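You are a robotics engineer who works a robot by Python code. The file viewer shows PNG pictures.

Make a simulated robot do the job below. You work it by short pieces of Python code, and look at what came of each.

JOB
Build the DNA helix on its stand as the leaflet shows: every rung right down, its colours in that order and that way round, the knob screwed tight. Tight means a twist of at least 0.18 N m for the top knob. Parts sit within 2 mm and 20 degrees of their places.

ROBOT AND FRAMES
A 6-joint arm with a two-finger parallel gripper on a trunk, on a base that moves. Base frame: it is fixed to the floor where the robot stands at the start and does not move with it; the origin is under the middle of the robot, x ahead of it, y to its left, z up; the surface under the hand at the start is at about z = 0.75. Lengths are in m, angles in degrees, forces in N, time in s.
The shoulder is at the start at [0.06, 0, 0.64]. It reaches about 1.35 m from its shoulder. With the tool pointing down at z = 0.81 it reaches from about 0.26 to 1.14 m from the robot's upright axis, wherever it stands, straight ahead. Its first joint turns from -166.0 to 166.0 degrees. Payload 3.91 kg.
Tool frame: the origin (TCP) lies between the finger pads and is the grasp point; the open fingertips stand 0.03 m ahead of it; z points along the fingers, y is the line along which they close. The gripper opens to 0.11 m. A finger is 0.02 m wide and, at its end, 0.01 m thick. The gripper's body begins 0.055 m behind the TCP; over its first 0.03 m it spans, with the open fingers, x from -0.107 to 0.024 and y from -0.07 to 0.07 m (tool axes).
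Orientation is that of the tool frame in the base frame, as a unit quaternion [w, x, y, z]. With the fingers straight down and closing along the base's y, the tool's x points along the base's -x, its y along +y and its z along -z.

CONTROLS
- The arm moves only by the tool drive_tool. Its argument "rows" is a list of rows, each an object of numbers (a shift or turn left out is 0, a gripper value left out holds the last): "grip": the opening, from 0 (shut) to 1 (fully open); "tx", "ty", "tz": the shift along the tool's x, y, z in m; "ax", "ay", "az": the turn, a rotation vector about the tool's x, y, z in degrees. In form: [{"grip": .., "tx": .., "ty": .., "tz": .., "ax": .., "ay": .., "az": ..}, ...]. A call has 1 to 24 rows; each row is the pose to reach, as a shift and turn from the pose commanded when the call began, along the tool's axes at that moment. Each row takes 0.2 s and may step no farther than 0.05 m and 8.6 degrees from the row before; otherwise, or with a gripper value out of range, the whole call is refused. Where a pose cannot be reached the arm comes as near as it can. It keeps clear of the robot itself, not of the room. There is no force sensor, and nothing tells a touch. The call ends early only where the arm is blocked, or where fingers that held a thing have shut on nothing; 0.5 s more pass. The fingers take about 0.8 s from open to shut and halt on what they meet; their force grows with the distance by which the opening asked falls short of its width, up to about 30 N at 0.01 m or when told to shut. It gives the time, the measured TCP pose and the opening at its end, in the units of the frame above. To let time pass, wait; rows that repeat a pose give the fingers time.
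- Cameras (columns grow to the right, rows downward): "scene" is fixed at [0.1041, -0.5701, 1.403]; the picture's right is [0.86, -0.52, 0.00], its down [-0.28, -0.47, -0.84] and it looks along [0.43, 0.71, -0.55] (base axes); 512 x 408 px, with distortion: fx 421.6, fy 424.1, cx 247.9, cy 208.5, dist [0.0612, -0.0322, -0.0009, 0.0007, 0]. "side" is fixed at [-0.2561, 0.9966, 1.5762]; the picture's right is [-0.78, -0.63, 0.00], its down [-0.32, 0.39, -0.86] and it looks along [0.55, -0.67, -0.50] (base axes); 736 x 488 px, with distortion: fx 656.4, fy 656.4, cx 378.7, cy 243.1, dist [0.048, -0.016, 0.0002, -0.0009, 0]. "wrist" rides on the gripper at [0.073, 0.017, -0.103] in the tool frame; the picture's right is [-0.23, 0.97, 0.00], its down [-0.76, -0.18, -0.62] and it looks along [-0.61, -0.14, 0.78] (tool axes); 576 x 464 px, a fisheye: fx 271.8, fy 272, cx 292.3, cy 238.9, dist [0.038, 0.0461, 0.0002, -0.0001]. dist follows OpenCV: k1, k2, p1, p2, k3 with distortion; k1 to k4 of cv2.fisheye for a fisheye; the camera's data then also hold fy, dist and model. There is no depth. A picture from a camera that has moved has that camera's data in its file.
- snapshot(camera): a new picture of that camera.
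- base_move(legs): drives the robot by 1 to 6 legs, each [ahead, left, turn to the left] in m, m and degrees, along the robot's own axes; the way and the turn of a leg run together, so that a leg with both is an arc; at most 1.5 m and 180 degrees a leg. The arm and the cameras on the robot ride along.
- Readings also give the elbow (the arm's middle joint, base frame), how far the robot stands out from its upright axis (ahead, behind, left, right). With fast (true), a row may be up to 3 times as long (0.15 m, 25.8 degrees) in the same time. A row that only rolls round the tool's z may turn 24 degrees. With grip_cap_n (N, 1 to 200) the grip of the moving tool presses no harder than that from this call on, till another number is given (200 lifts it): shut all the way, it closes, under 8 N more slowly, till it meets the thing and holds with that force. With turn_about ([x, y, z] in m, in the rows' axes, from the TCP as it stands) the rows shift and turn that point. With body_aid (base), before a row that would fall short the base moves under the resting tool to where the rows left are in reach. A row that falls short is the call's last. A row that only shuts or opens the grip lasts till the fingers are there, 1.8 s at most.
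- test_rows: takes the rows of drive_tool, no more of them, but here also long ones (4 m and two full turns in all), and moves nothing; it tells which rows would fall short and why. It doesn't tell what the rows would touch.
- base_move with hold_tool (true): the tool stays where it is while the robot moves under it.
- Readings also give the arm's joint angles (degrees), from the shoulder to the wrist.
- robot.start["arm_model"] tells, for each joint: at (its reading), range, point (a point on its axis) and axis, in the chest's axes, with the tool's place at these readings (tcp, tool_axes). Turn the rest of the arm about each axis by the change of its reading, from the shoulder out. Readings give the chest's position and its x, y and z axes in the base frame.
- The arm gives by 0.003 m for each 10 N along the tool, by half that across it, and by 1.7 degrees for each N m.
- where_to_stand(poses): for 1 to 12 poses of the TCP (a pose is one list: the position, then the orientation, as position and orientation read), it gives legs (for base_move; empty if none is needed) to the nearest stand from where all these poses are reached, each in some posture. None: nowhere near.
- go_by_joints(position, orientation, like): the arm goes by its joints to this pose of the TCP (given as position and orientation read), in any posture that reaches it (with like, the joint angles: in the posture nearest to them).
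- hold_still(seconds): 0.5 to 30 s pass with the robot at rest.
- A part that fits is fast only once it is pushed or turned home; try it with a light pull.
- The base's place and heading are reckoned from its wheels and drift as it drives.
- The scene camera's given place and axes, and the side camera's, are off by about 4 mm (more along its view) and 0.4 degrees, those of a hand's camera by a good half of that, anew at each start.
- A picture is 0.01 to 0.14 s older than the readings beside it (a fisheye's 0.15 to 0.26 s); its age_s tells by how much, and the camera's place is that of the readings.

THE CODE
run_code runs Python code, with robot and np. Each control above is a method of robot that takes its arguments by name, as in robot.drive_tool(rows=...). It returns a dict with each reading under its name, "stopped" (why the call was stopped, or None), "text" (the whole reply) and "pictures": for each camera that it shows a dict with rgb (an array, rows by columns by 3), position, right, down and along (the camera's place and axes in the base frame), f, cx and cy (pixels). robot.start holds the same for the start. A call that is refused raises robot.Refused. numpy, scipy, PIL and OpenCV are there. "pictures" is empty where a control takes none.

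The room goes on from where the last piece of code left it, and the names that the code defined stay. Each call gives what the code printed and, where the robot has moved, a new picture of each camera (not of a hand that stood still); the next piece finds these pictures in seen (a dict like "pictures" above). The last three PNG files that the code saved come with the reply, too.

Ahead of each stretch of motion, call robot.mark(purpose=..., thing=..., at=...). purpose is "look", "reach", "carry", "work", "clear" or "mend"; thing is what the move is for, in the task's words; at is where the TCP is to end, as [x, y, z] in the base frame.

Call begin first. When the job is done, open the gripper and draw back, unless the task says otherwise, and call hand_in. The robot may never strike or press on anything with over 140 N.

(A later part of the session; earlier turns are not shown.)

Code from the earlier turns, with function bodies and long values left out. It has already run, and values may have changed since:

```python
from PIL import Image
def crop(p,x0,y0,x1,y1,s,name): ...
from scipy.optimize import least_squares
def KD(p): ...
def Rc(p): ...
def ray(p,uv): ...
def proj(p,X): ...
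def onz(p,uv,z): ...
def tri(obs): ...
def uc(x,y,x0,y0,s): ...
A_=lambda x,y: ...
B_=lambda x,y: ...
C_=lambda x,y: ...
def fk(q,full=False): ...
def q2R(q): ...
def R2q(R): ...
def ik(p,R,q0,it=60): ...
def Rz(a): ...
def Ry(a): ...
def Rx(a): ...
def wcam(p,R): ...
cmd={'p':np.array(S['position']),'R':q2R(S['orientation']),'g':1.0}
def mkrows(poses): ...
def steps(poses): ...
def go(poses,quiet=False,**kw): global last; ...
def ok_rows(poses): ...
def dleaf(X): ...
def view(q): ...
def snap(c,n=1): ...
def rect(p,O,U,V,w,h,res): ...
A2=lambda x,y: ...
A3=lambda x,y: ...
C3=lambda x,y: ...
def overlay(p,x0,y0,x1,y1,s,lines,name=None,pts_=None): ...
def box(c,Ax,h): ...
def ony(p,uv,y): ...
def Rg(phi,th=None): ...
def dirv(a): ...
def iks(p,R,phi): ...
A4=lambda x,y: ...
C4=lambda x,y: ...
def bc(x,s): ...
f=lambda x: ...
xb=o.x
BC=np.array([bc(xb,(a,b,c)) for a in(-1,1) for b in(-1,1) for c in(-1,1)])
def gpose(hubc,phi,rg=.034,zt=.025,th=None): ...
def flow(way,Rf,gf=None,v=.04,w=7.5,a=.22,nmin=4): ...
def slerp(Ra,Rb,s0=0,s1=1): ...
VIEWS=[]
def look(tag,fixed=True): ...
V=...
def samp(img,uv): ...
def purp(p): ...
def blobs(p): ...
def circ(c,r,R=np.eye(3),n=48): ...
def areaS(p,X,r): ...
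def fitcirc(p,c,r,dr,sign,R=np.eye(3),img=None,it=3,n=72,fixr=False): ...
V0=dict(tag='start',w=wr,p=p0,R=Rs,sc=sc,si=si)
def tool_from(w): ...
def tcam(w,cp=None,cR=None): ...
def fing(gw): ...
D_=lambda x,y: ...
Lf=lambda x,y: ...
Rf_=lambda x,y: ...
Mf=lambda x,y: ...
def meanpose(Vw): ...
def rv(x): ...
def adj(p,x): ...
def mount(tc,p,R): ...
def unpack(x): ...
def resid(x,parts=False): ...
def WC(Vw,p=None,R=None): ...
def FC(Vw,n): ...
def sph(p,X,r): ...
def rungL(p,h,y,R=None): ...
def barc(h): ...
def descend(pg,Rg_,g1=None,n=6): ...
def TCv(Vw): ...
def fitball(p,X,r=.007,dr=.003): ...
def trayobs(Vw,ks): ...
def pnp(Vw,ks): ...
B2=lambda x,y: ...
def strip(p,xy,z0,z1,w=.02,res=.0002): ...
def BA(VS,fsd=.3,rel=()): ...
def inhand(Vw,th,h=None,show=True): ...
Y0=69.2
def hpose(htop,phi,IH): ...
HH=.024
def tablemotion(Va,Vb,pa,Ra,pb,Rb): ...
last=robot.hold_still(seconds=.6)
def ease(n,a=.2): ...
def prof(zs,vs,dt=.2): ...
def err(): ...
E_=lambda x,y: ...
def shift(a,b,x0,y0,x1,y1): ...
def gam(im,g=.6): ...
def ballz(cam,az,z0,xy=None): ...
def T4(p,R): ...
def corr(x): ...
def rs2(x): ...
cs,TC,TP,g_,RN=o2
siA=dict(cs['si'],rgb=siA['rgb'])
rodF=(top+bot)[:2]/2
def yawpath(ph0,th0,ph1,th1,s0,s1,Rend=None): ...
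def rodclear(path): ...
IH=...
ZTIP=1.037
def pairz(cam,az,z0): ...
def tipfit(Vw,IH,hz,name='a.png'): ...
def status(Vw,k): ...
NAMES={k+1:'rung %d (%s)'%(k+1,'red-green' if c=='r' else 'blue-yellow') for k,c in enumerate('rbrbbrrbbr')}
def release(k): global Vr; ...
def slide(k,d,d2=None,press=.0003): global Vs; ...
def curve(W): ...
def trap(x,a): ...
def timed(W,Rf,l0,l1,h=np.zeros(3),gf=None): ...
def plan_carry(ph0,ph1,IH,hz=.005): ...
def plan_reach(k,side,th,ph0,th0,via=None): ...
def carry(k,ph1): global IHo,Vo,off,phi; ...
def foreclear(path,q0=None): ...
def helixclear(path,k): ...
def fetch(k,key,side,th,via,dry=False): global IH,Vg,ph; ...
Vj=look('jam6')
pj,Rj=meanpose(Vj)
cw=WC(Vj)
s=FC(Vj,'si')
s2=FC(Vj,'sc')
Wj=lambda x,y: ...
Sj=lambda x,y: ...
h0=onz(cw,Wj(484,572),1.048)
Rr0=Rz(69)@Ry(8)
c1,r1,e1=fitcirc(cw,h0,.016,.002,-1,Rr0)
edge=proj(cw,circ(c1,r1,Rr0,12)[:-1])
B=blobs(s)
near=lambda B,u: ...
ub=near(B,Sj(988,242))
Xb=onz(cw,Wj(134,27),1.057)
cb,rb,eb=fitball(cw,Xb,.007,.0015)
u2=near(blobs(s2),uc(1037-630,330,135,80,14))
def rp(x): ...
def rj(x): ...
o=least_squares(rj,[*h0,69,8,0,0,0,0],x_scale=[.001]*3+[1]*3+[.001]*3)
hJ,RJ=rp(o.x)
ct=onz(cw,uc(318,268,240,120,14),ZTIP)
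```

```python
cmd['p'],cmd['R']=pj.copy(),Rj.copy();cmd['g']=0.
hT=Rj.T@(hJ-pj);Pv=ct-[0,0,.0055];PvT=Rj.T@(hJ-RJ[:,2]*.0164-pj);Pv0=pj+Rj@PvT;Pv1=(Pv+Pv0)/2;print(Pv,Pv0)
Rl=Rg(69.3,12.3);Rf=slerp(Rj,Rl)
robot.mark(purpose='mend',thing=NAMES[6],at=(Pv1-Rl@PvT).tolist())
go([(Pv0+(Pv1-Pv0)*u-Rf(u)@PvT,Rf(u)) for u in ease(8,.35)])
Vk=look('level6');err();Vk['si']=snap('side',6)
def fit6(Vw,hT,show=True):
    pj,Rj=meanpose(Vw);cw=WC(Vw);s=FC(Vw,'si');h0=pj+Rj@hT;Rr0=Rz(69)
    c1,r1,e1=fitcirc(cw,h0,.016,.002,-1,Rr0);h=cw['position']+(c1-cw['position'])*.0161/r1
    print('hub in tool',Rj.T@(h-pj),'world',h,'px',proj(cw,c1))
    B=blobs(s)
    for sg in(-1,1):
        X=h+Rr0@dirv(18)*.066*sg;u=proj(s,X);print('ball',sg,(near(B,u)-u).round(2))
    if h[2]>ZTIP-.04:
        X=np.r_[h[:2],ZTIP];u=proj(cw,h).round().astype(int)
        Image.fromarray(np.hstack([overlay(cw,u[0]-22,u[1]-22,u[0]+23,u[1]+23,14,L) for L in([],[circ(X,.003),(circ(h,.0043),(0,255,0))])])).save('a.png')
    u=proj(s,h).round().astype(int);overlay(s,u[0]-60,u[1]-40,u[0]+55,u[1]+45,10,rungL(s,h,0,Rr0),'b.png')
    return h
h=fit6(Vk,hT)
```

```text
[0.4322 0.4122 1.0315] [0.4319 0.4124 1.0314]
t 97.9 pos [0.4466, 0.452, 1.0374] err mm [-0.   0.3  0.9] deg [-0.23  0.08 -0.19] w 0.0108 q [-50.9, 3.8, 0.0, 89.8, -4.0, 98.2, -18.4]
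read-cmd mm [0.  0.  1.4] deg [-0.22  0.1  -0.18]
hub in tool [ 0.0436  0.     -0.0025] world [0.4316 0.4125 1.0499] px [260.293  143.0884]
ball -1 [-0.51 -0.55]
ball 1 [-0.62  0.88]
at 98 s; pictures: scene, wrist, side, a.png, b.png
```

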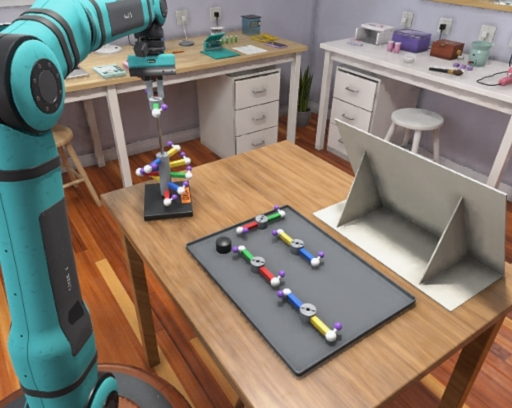

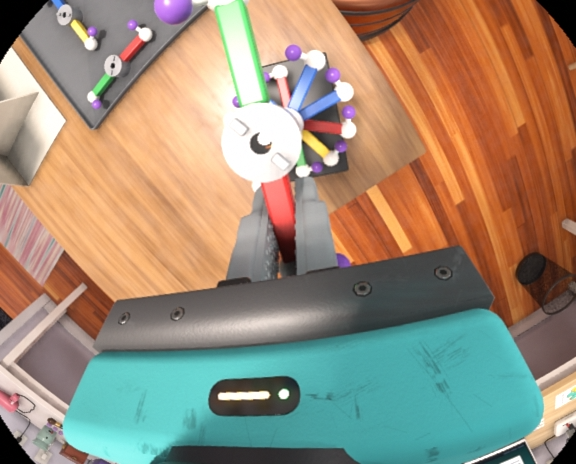

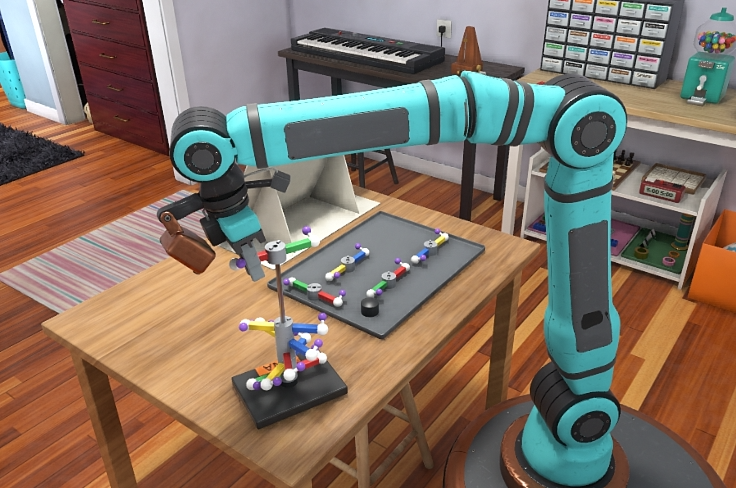

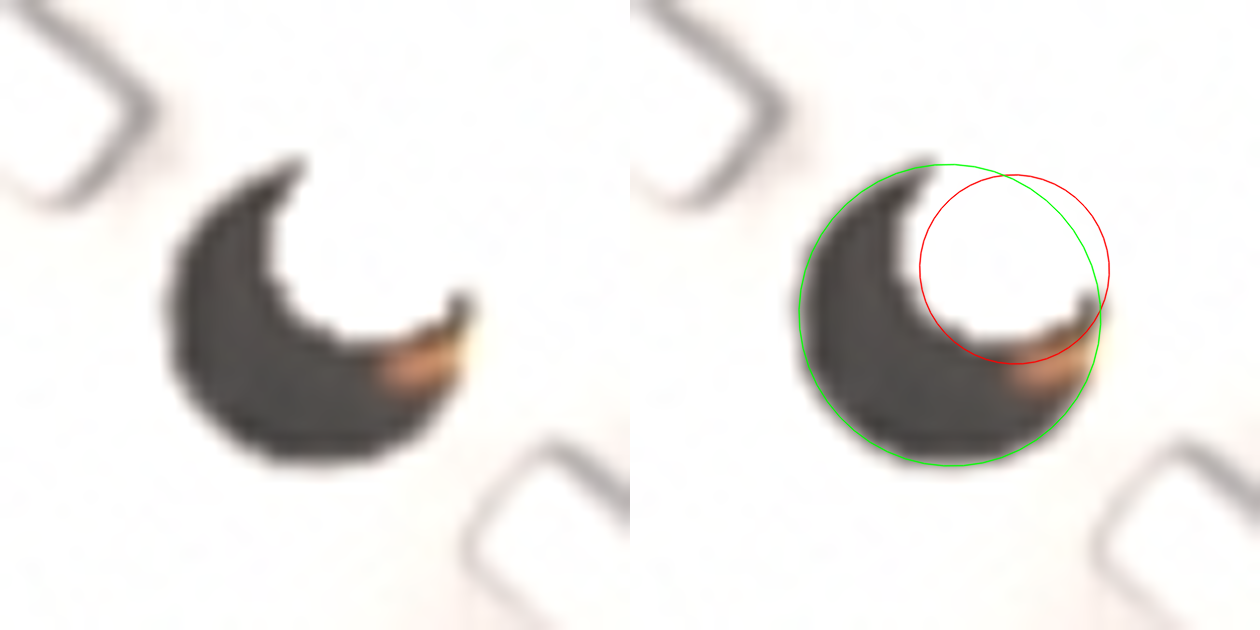

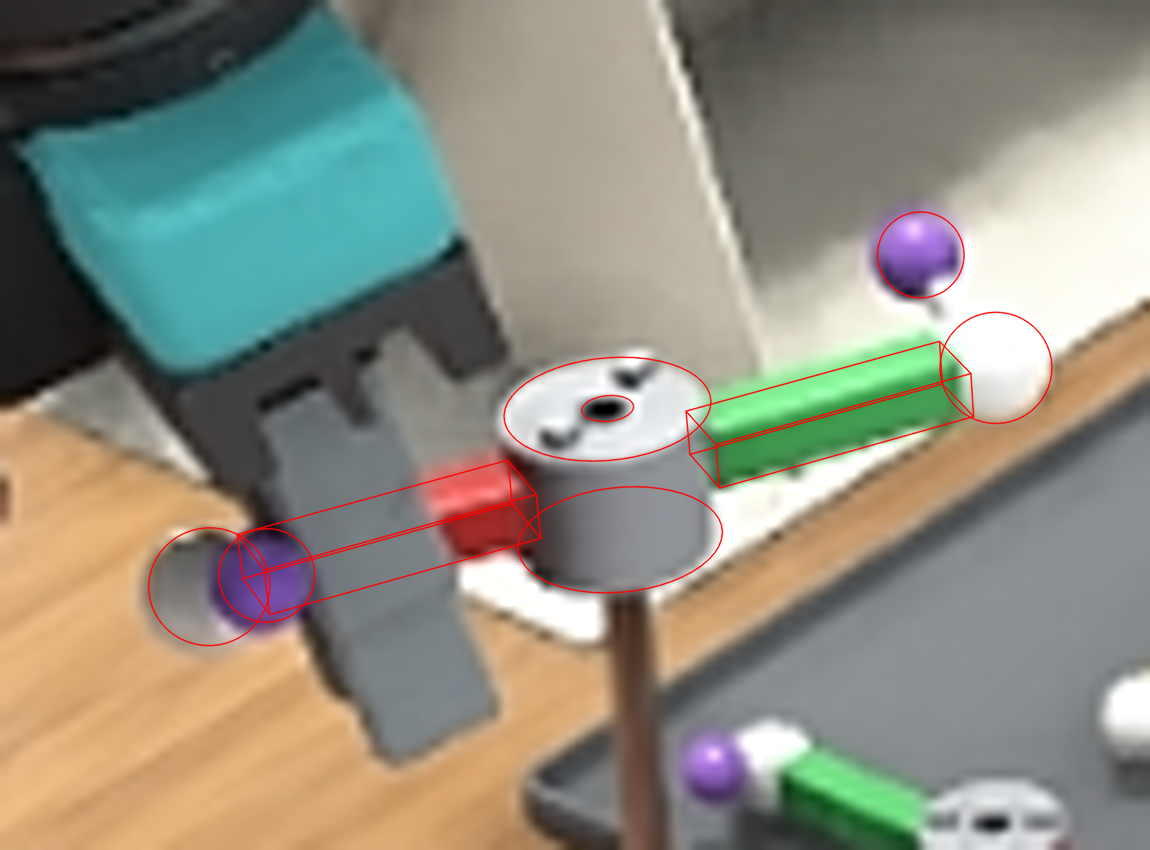

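```python
hT=np.array([.0436,0,-.0025]);hc=cmd['p']+cmd['R']@hT
Rl=Rg(69.4,11.5);hn=hc+[0,-.0010,0]
go([(hn-[0,0,z]-Rl@hT,Rl) for z in(0,.001,.0035,.006,.0077,.008)])
Vk=look('level6b');err();Vk['si']=snap('side',6);h=fit6(Vk,hT)
```

```text
t 99.5 pos [0.4476, 0.451, 1.0303] err mm [1.  0.2 1.2] deg [-0.32 -0.12  0.14] w 0.0108 q [-50.8, 3.4, 0.0, 90.9, -3.9, 96.6, -18.8]
read-cmd mm [0.4 0.3 1.3] deg [-0.24 -0.03  0.12]
hub in tool [ 0.0435 -0.     -0.0024] world [0.4323 0.4117 1.0416] px [260.2889 143.2519]
ball -1 [-0.21 -0.23]
ball 1 [-0.13 -0.21]
at 99 s; pictures: scene, wrist, side, a.png, b.png
```

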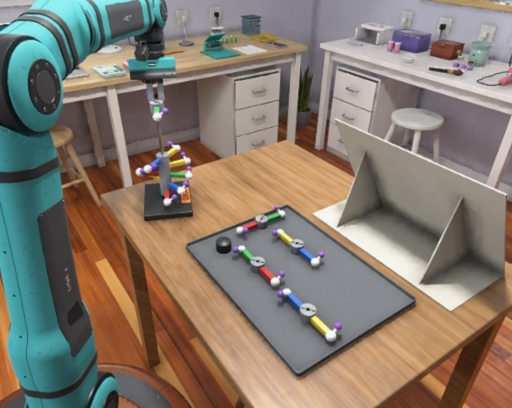

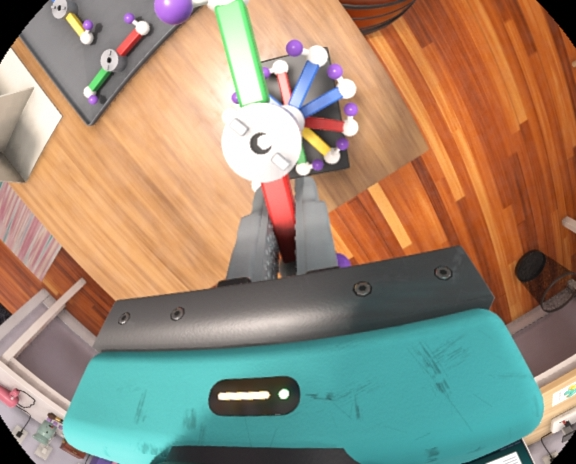

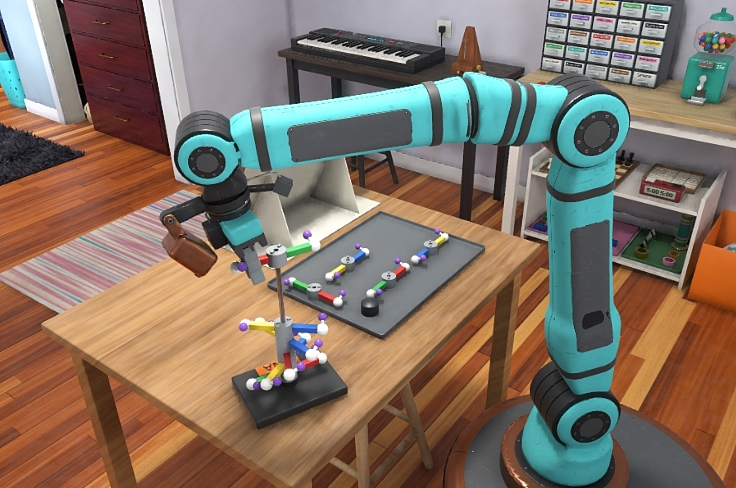

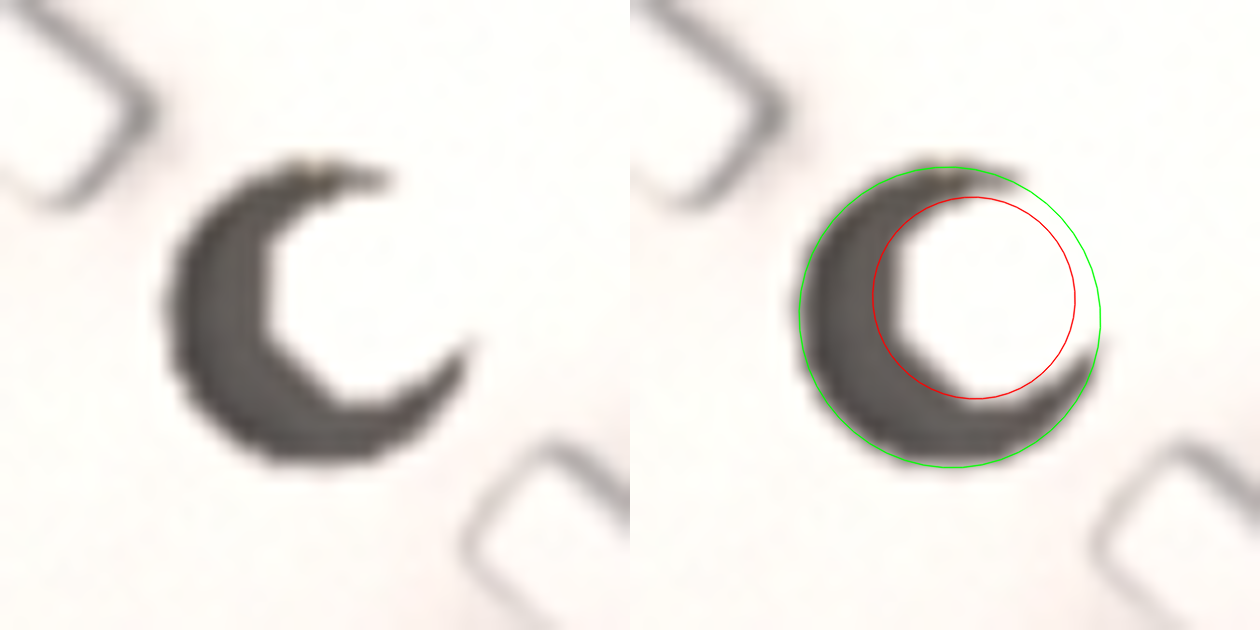

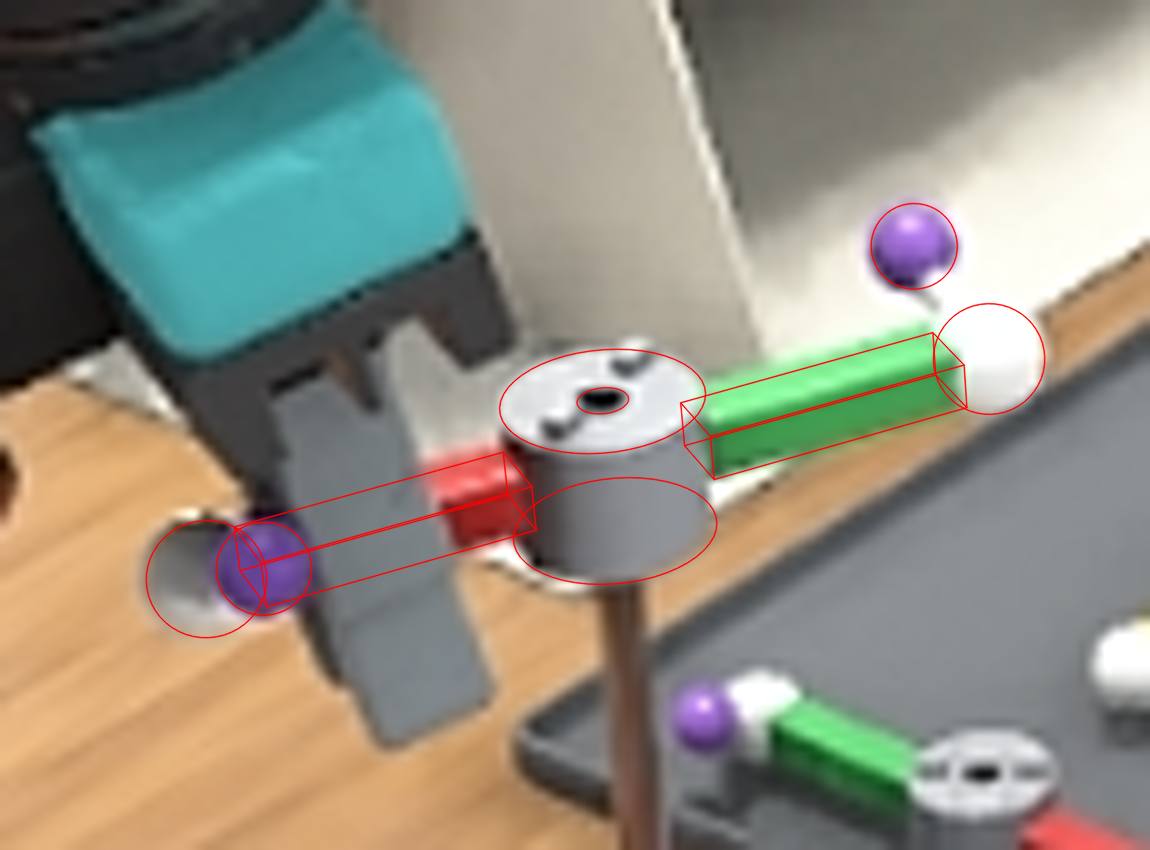

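```python
pj,Rj=meanpose(Vk);s=FC(Vk,'si');s2=FC(Vk,'sc')
Lc=box(TC['position']-Rc(TC)[:,2]*.0095,Rc(TC),[.011,.011,.0095]);CC2=np.concatenate(Lc)
J=fk(last['joint angles'],True)[2]+(pj-fk(last['joint angles'])[0]);ax=(J[5]-J[4]);ax/=np.linalg.norm(ax);u=np.cross(ax,[0,0,1]);u/=np.linalg.norm(u);M=np.c_[u,np.cross(ax,u),ax]
L=[pj+l@Rj.T for l in Lc]+[(circ(J[5]-ax*d,.045,M),(255,255,0)) for d in(.06,.1,.15)]+[(sph(s,J[5],.045),(255,255,0))]
Image.fromarray(np.hstack([overlay(s,160,95,320,215,6,L),overlay(s2,115,0,195,90,8,L)])).save('a.png')
P5=np.array([np.r_[rodF,.901-.012]+Rz(33)@[r,y,z] for r in np.arange(.016,.075,.002) for y in(-.006,0,.006) for z in(-.005,.005)])
FG=np.array([[x,sg*y,z] for x in np.linspace(-.01,.01,6) for y in(.006,.011,.016,.022) for sg in(-1,1) for z in(.03,.02,.01)])
for z in np.arange(.965,.935,-.005):
    p=cmd['p']+[0,0,z-h[2]]+(pj-cmd['p']);X=p+CC2@Rj.T;F=p+FG@Rj.T
    print(round(z,3),'cam',np.linalg.norm(X-np.c_[np.tile(h[:2],(len(X),1)),np.minimum(X[:,2],1.037)],axis=1).min().round(4),'cam lowest',X[:,2].min().round(4),'fore',foreclear([(p,Rj)])[0],'finger-bar',np.linalg.norm(F[:,None]-P5,axis=2).min().round(4),'finger r',np.linalg.norm(F[:,:2]-h[:2],axis=1).min().round(4))
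```

```text
0.965 cam 0.0392 cam lowest 1.0673 fore [0.085] finger-bar 0.0287 finger r 0.0269
0.96 cam 0.0349 cam lowest 1.0623 fore [0.082] finger-bar 0.0238 finger r 0.0269
0.955 cam 0.0305 cam lowest 1.0573 fore [0.08] finger-bar 0.0189 finger r 0.0269
0.95 cam 0.0263 cam lowest 1.0523 fore [0.077] finger-bar 0.014 finger r 0.0269
0.945 cam 0.022 cam lowest 1.0473 fore [0.075] finger-bar 0.0093 finger r 0.0269
0.94 cam 0.0178 cam lowest 1.0423 fore [0.073] finger-bar 0.0046 finger r 0.0269
at 99 s; pictures: a.png
```

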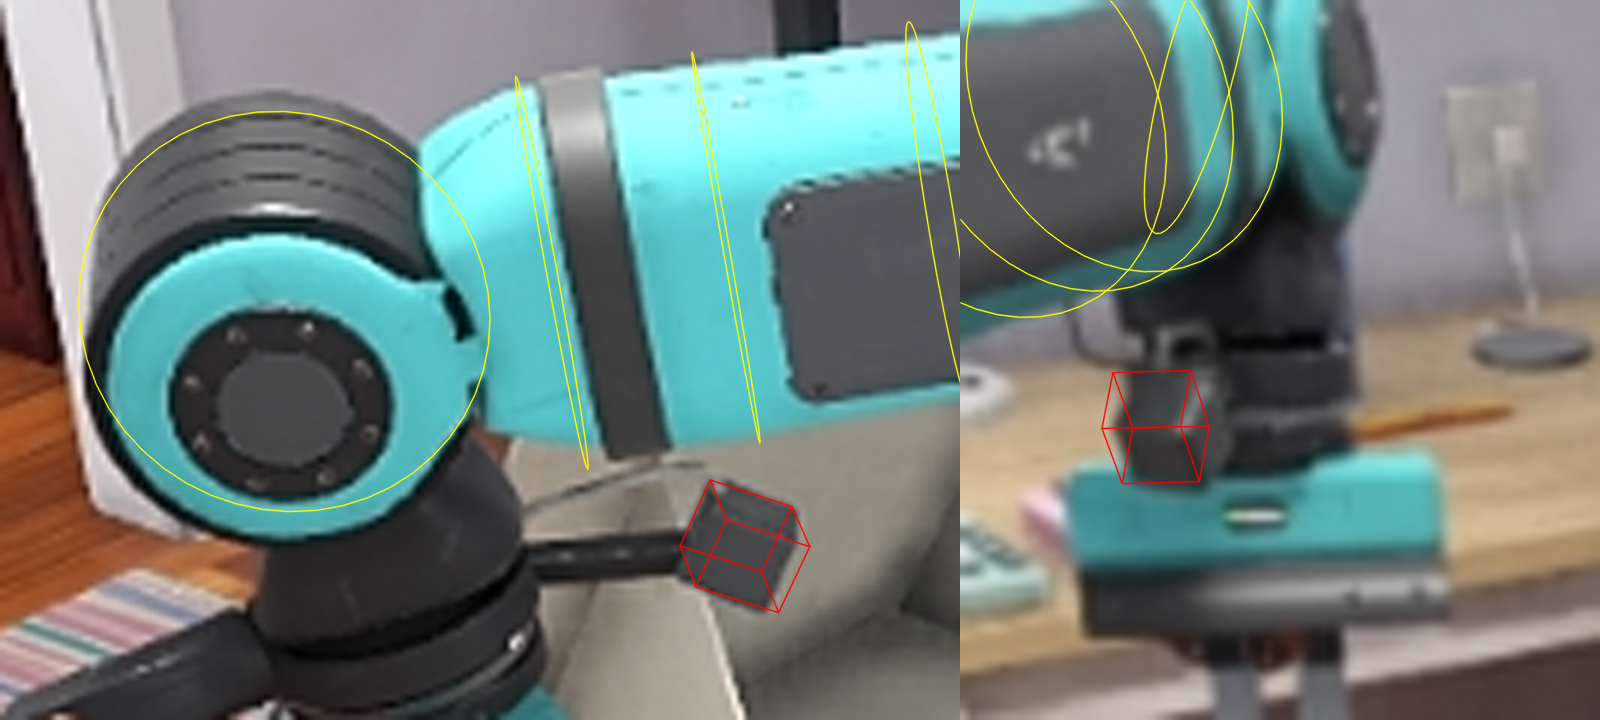

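```python
a=cmd['p']+[-.0005,.0004,0];D=h[2]-.940
robot.mark(purpose='mend',thing=NAMES[6],at=(a-[0,0,D]).tolist())
go([(a-[0,0,z],cmd['R']) for z in(.001,.005,.011,.017,.021,.022)])
Vk=look('level6c');err();h=fit6(Vk,hT)
if not last['stopped'] and abs(h[2]-1.0196)<.002:
    go([(a-[0,0,.022+(D-.022)*u],cmd['R']) for u in ease(10,.35)])
    Vk=look('low6');err();h=fit6(Vk,hT);print(pairz(FC(Vk,'si'),Y0,h[2]));status(Vk,5)
```

```text
t 101.0 pos [0.4468, 0.4519, 1.0093] err mm [0.7 0.7 2.2] deg [-0.32 -0.12  0.14] w 0.0108 q [-50.8, 3.4, 0.0, 93.2, -3.9, 94.3, -18.6]
read-cmd mm [0.4 0.3 1.8] deg [-0.25 -0.1   0.16]
hub in tool [ 0.0435 -0.     -0.0025] world [0.4317 0.4121 1.0202] px [260.2679 143.2087]
ball -1 [-0.06 -0.26]
ball 1 [ 0.25 -0.07]
t 103.3 pos [0.445, 0.4526, 0.9284] err mm [-1.1  1.4  0.8] deg [-0.32 -0.12  0.14] w 0.0108 q [-50.9, 4.2, 0.0, 100.6, -3.9, 86.1, -18.0]
read-cmd mm [-0.9  0.7  1. ] deg [-0.22 -0.06  0.16]
hub in tool [ 0.0436  0.     -0.0025] world [0.4305 0.4125 0.9399] px [260.2696 143.2139]
ball -1 [ 0.14 -1.22]
ball 1 [-0.37 -0.82]
(array([68.7772,  0.9403,  0.0008]), array([ 0.2, -0.3, -0.2,  0.3]))
4 want 177.2 0.876 pair (array([175.4105,   0.8794,  -0.002 ]), array([-1.1, -1.1,  1.1,  1.1])) single (array([174.874 ,   0.8773]), np.float64(1.22), array([-0.84,  0.33])) (array([360.6748,   0.8856]), np.float64(1.23), array([-1.81, -3.17]))
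5 want 213.2 0.9 pair (array([214.8786,   0.8999,   0.0002]), array([-0.5,  0.1,  0.5, -0.1])) single (array([207.4093,   0.9064]), np.float64(1.06), array([ 0.49, -0.72])) (array([395.798 ,   0.9006]), np.float64(0.38), array([-0.29,  0.84]))
tip (0.747, array([0.29, 3.32], dtype=float32)) plate (0.892, array([0.14, 0.  ], dtype=float32))
at 103 s; pictures: scene, wrist, side, a.png, b.png
```

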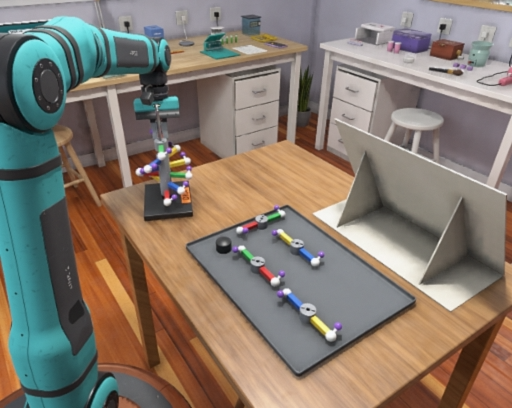

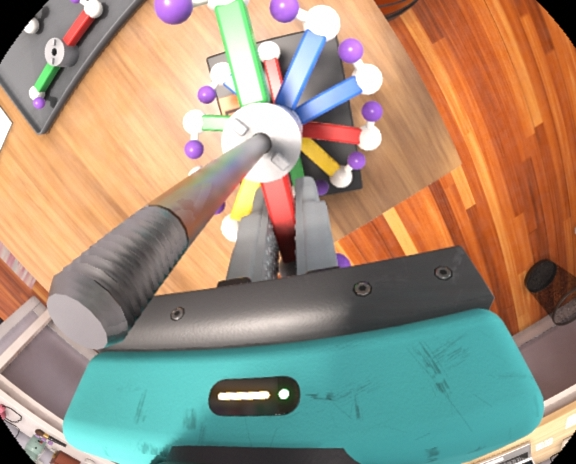

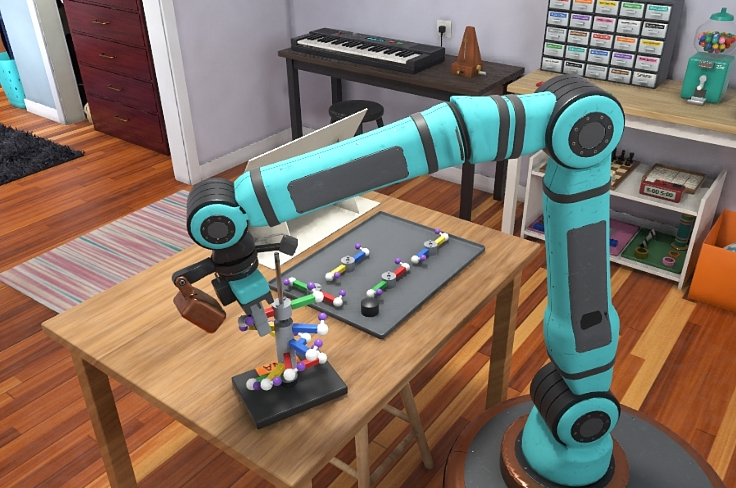

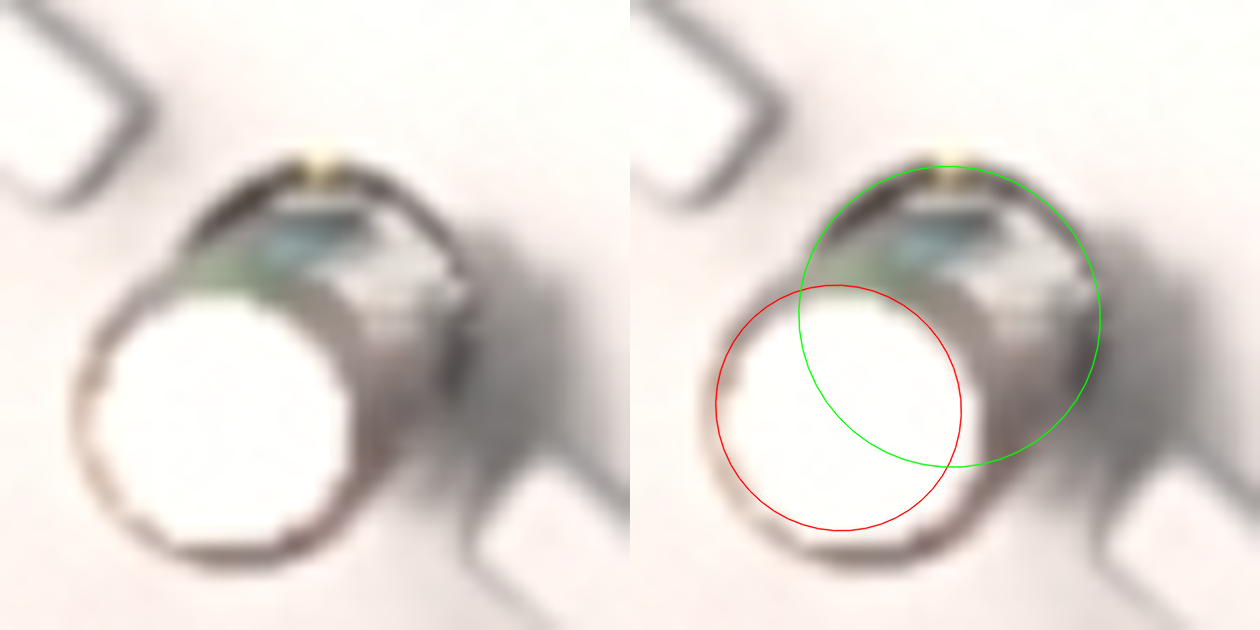

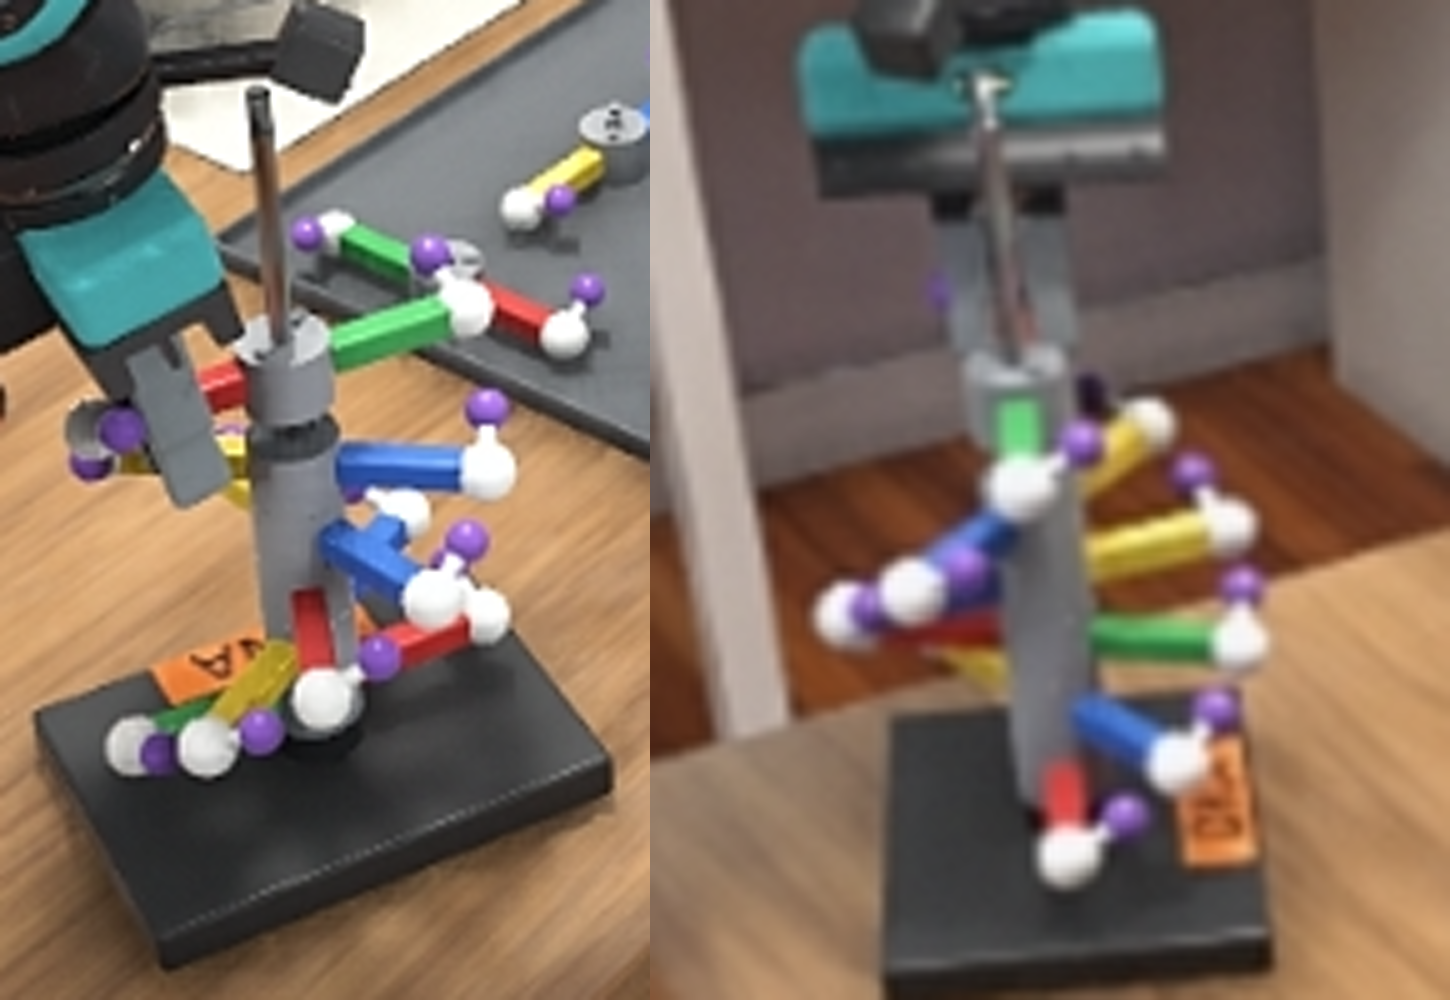

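```python
go([(cmd['p'],cmd['R'],.17)])
Vr=look('rel6');err();status(Vr,6)
Image.fromarray(np.hstack([gam(overlay(snap('side',6),262,295,306,359,14,[]),1.2),gam(overlay(snap('scene',6),146,130,178,175,20,[]),1.)[:896]])).save('a.png')
```

```text
t 104.0 pos [0.4465, 0.452, 0.93] err mm [0.4 0.8 2.4] deg [-0.29  0.04  0.13] w 0.0189 q [-50.9, 4.2, 0.0, 100.6, -3.9, 86.1, -18.0]
read-cmd mm [-0.4  0.4  1.9] deg [-0.23  0.04  0.15]
5 want 213.2 0.9 pair None single (array([207.4089,   0.9063]), np.float64(1.07), array([ 0.45, -0.69])) None
6 want 249.2 0.924 pair (array([248.4135,   0.9252,   0.0007]), array([-0.1,  0.2,  0.1, -0.2])) single (array([247.1836,   0.9264]), np.float64(1.05), array([ 0.83, -0.61])) (array([429.1226,   0.9253]), np.float64(1.12), array([-0.12, -0.69]))
tip (0.757, array([0.27, 3.27], dtype=float32)) plate (0.873, array([ 0.24, -0.11], dtype=float32))
at 104 s; pictures: scene, wrist, side, b.png, a.png
```

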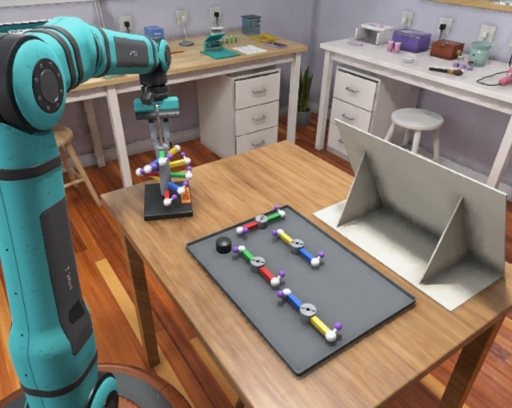

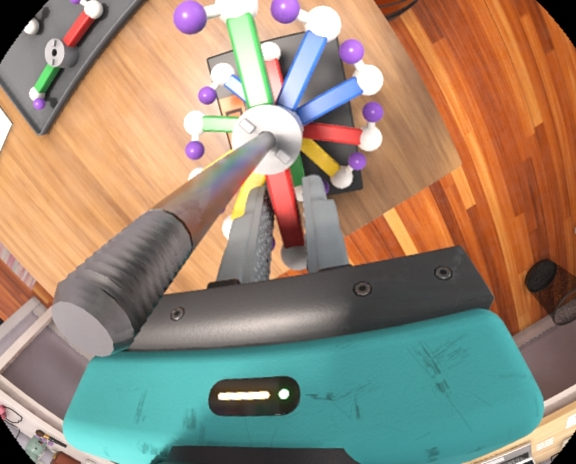

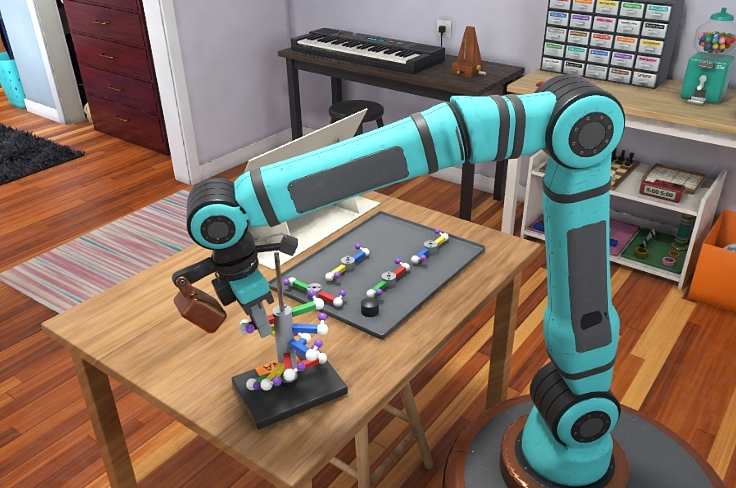

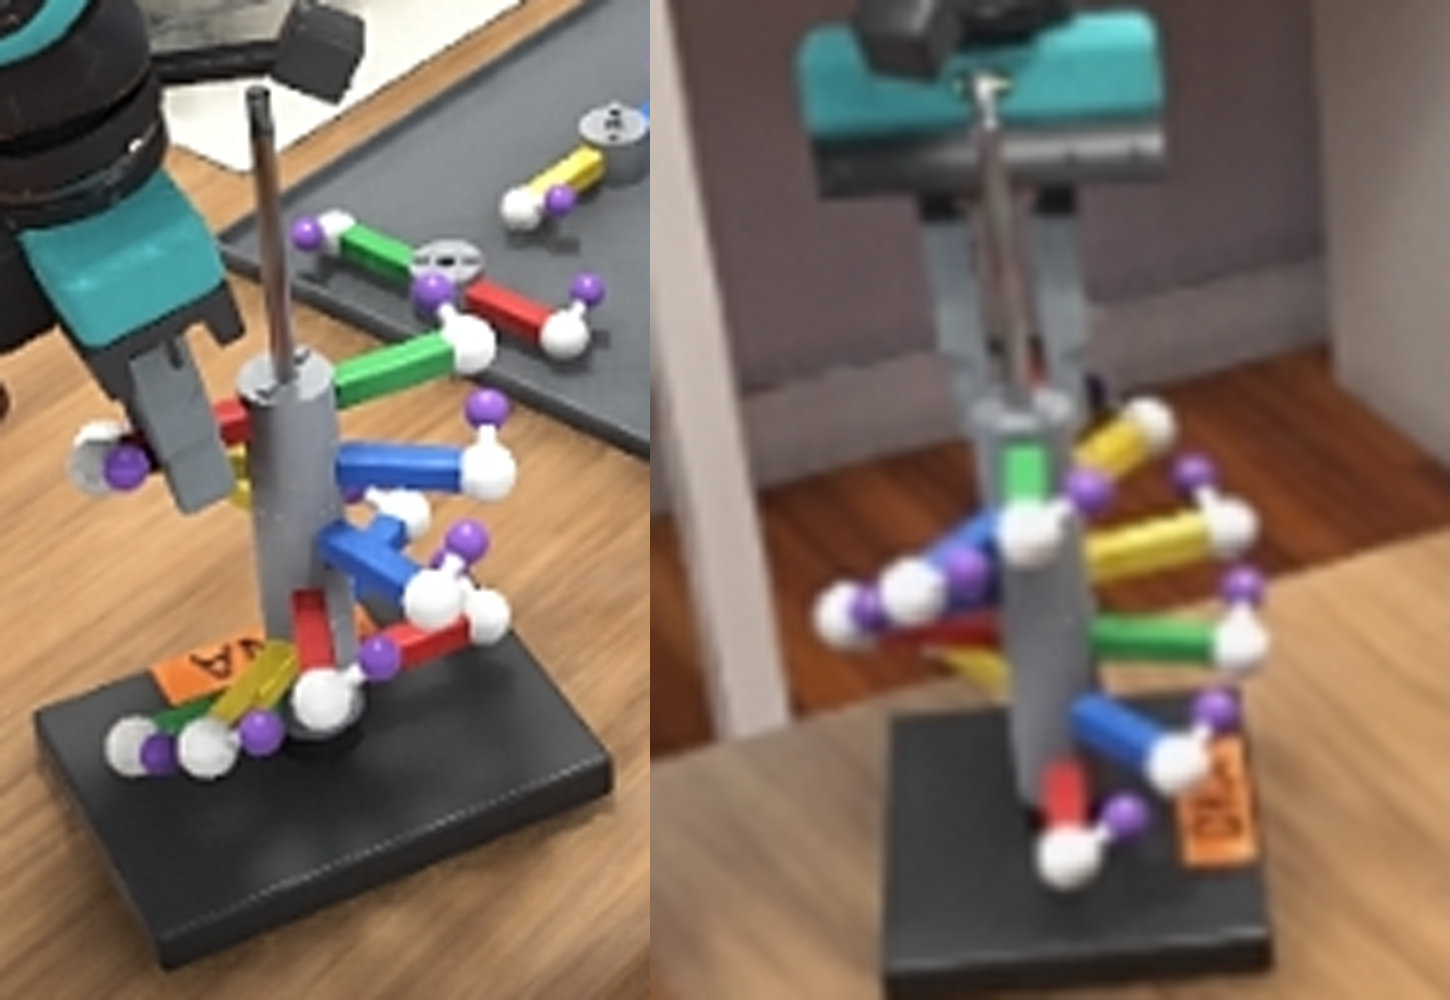

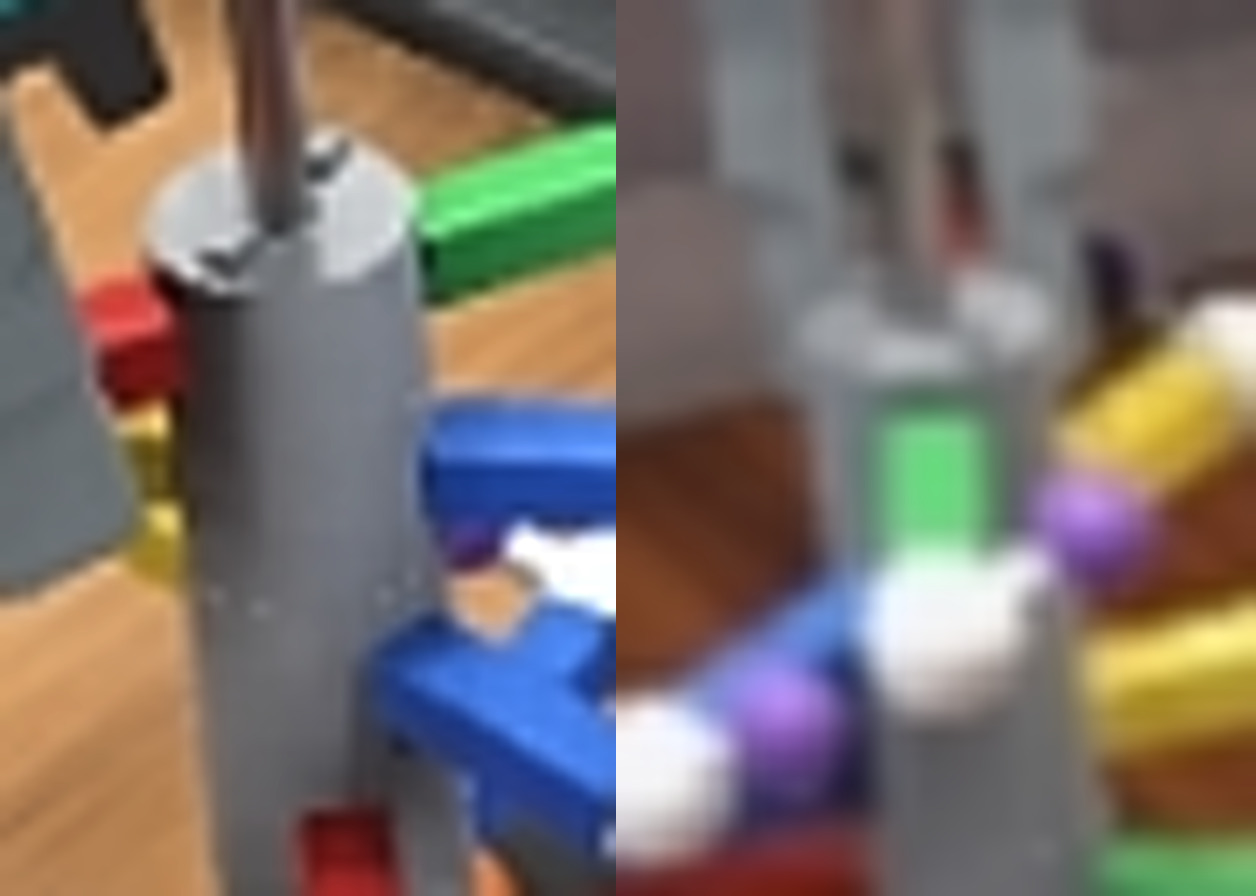

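```python
cmd['p']=cmd['p']+[.0001,.0001,.0011];cmd['R']=rv([-.08,0,.1])@cmd['R']
cA=WC(V,*TP[2]);Vg2=[v for v in VIEWS if v['tag']=='grip2'][0];cB=WC(Vg2,*pnp(Vg2,'abd'));c0=WC(V0,*TP[0])
K_=lambda x,y:uc(x,y,35,70,12)
ck,rk,ek=fitcirc(c0,np.array([.467,.145,.775]),.018,.003,1);print(ck,rk,ek)
ims=[]
for c in(cA,cB,siA):
    u=proj(c,ck-[0,0,.01]).round().astype(int);n=42 if c is cB else 28 if c is cA else 14
    L=[circ(np.r_[ck[:2],z],rk) for z in(.7535,.7755)]+[(np.array([np.r_[ck[:2],.7755],np.r_[ck[:2],.7805]]),(0,255,0))]
    y0=max(0,u[1]-n);ims.append(np.vstack([gam(overlay(c,u[0]-n,y0,u[0]+n,y0+2*n,252//n,l)) for l in([],L)]))
Image.fromarray(np.hstack(ims)).save('a.png')
RG,ZTT=.002,.024
def gpose(hubc,phi,rg=None,zt=None,th=None):
    R=Rg(phi,th);return np.array(hubc)+dirv(phi)*(RG if rg is None else rg)-R[:,2]*(ZTT if zt is None else zt),R
for k,phk in((7,105.2),(8,141.2),(9,-2.8),(10,33.2)):
    for th in(20,22,24):
        P=gpose(np.r_[rodF,.793+HH*(k-1)],phk,th=th);q,_=iks(*P,phk);qt,_=iks(*gpose(np.r_[rodF,1.066],phk,th=th),phk);p,R=gpose([0,0,0],0,th=th);B=p+BC@R.T
        print(k,th,'rod',rodclear([P]),'fore',foreclear([P],q)[0],'j6 top',qt[5].round(1),'box',B[B[:,2].argmin()])
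```

```text
pnp n 7 vs readings [-1.05 -1.95 -0.32 -0.06 -0.13 -0.03] rms px 0.24
[0.4672 0.1448 0.775 ] 0.018965561418134807 0.00010674015212026183
7 20 rod [0.008] fore [0.075] j6 top 102.7 box [0.1044 0.0341 0.0274]
7 22 rod [0.011] fore [0.078] j6 top 103.9 box [0.1053 0.0341 0.0238]
7 24 rod [0.012] fore [0.081] j6 top 105.0 box [0.1061 0.0341 0.0202]
8 20 rod [0.01] fore [0.093] j6 top 91.7 box [0.1044 0.0341 0.0274]
8 22 rod [0.012] fore [0.094] j6 top 91.9 box [0.1053 0.0341 0.0238]
8 24 rod [0.012] fore [0.096] j6 top 92.1 box [0.1061 0.0341 0.0202]
9 20 rod [0.012] fore [0.113] j6 top 104.4 box [0.1044 0.0341 0.0274]
9 22 rod [0.012] fore [0.114] j6 top 105.7 box [0.1053 0.0341 0.0238]
9 24 rod [0.012] fore [0.115] j6 top 106.9 box [0.1061 0.0341 0.0202]
10 20 rod [0.012] fore [0.134] j6 top 110.2 box [0.1044 0.0341 0.0274]
10 22 rod [0.012] fore [0.134] j6 top 111.9 box [0.1053 0.0341 0.0238]
10 24 rod [0.012] fore [0.135] j6 top 113.7 box [0.1061 0.0341 0.0202]
at 104 s; pictures: a.png
```

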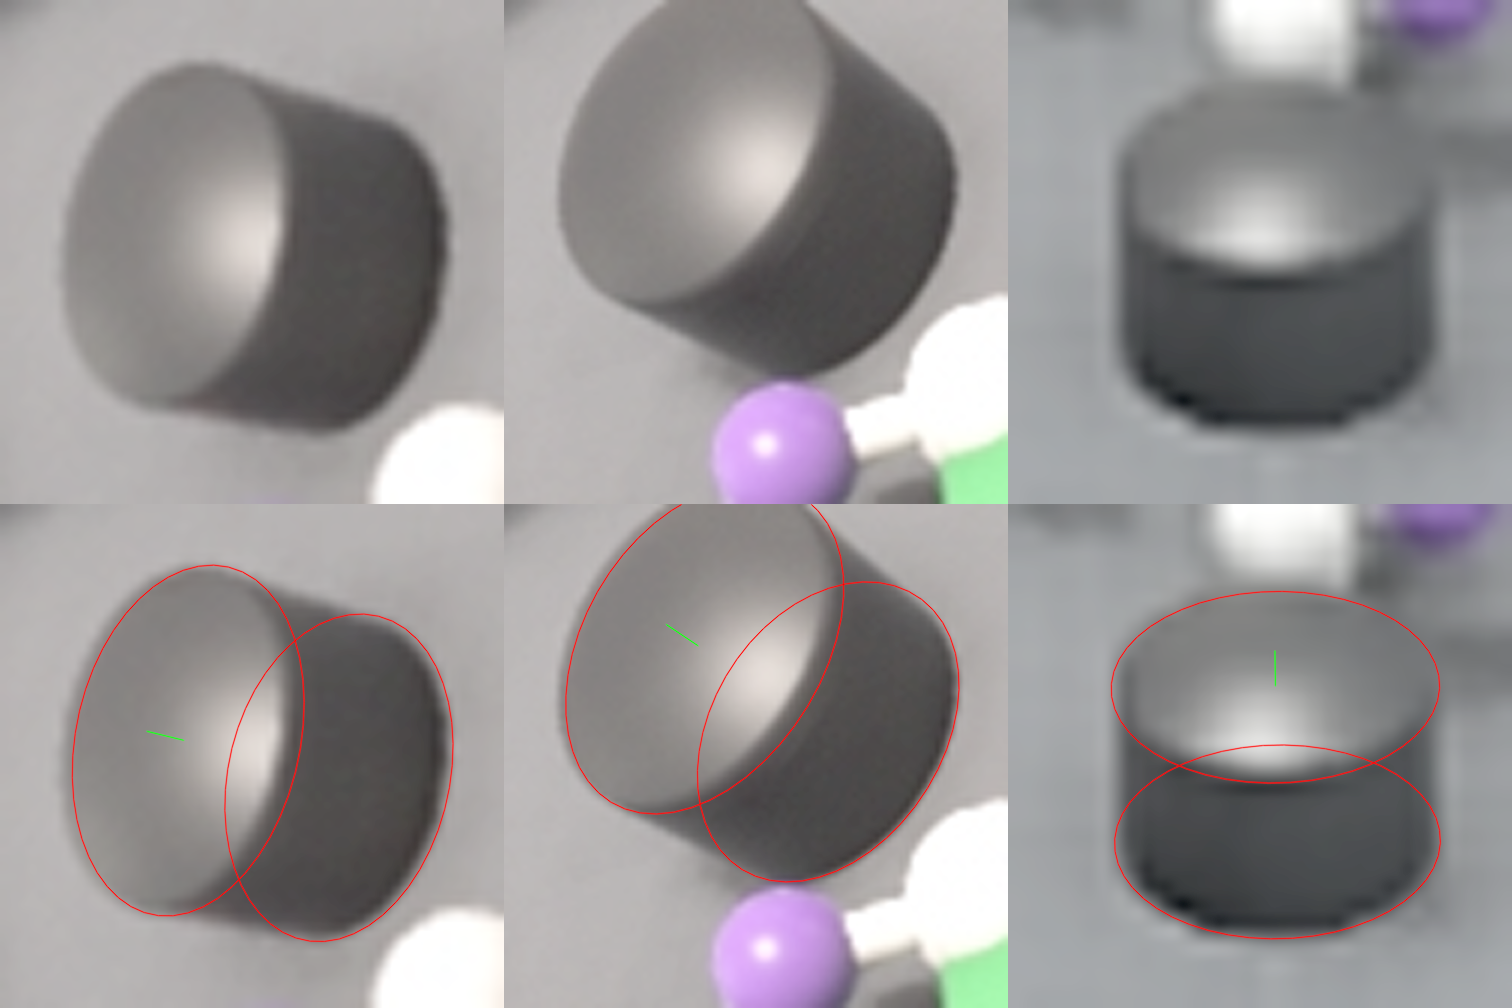

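```python
GO=.40
GP3=np.concatenate(box(xb[:3],Rz(xb[3])@Ry(xb[4]),xb[5:8]+[.003,.008,0])+box([0,0,-.08],np.eye(3),[.022,.06,.025])+box([0,0,-.08],np.eye(3),[.022,.045,.025])+fing(.03)+[CC2])
def plan_reach(k,side,th,ph0,th0,via=None):
    h,y=RN[k];ph=y if side>0 else y-180
    pg,Rg_=gpose(barc(h),ph,th=th);a=cmd['p'];g0=cmd['g']
    W=[a,a-cmd['R'][:,2]*.055]+([] if via is None else via)+[pg+[0,0,.06],pg+[0,0,.02],pg]
    return timed(W,yawpath(ph0,th0,ph,th,0,1),.04,.035,gf=lambda u:g0+(GO-g0)*min(1,u*1.5)),pg,Rg_,ph
IH['th']=11.5;last['gripper_width']=.0201
robot.mark(purpose='clear',thing=NAMES[6],at=(cmd['p']-cmd['R'][:,2]*.055).tolist())
path=fetch(7,'b',1,22,[[.525,.45,1.0],[.555,.34,.99],[.52,.13,.91]],dry=True);print(np.array([p[0] for p in path]).round(3),rodclear(path),helixclear(path,6))
```

```text
20 every row is in reach 
rod [0.022 0.032 0.037 0.041 0.057 0.057 0.062 0.075 0.093 0.096 0.101 0.121] 
fore [0.076 0.084 0.101 0.121 0.143 0.155 0.154 0.158 0.166 0.179 0.198 0.219] 
helix [0.    0.    0.006 0.028 0.036 0.038 0.038 0.049 0.063 0.052 0.055 0.066] 
leaflet 0.193 wrist 0.287 box low [0.894 0.868 0.836 0.811 0.796 0.79  0.789]
not moved
[[0.446 0.452 0.933]
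 [0.446 0.456 0.946]
 [0.448 0.46  0.969]
 [0.465 0.46  0.991]
 [0.505 0.455 0.998]
 [0.538 0.429 0.999]
 [0.55  0.386 0.995]
 [0.555 0.341 0.99 ]
 [0.553 0.296 0.981]
 [0.547 0.253 0.968]
 [0.539 0.212 0.951]
 [0.53  0.172 0.932]
 [0.52  0.132 0.911]
 [0.51  0.093 0.89 ]
 [0.501 0.06  0.866]
 [0.498 0.052 0.834]
 [0.498 0.052 0.81 ]
 [0.498 0.052 0.794]
 [0.498 0.052 0.788]
 [0.498 0.052 0.788]] [0.022 0.032 0.037 0.041 0.057 0.057 0.062 0.075 0.093 0.096 0.101 0.121 0.15  0.183 0.214 0.221 0.221 0.221 0.221 0.221] [0.    0.    0.006 0.028 0.036 0.038 0.038 0.049 0.063 0.052 0.055 0.066 0.079 0.107 0.138 0.145 0.145 0.145 0.145 0.145]
at 104 s; pictures: scene, wrist, side
```

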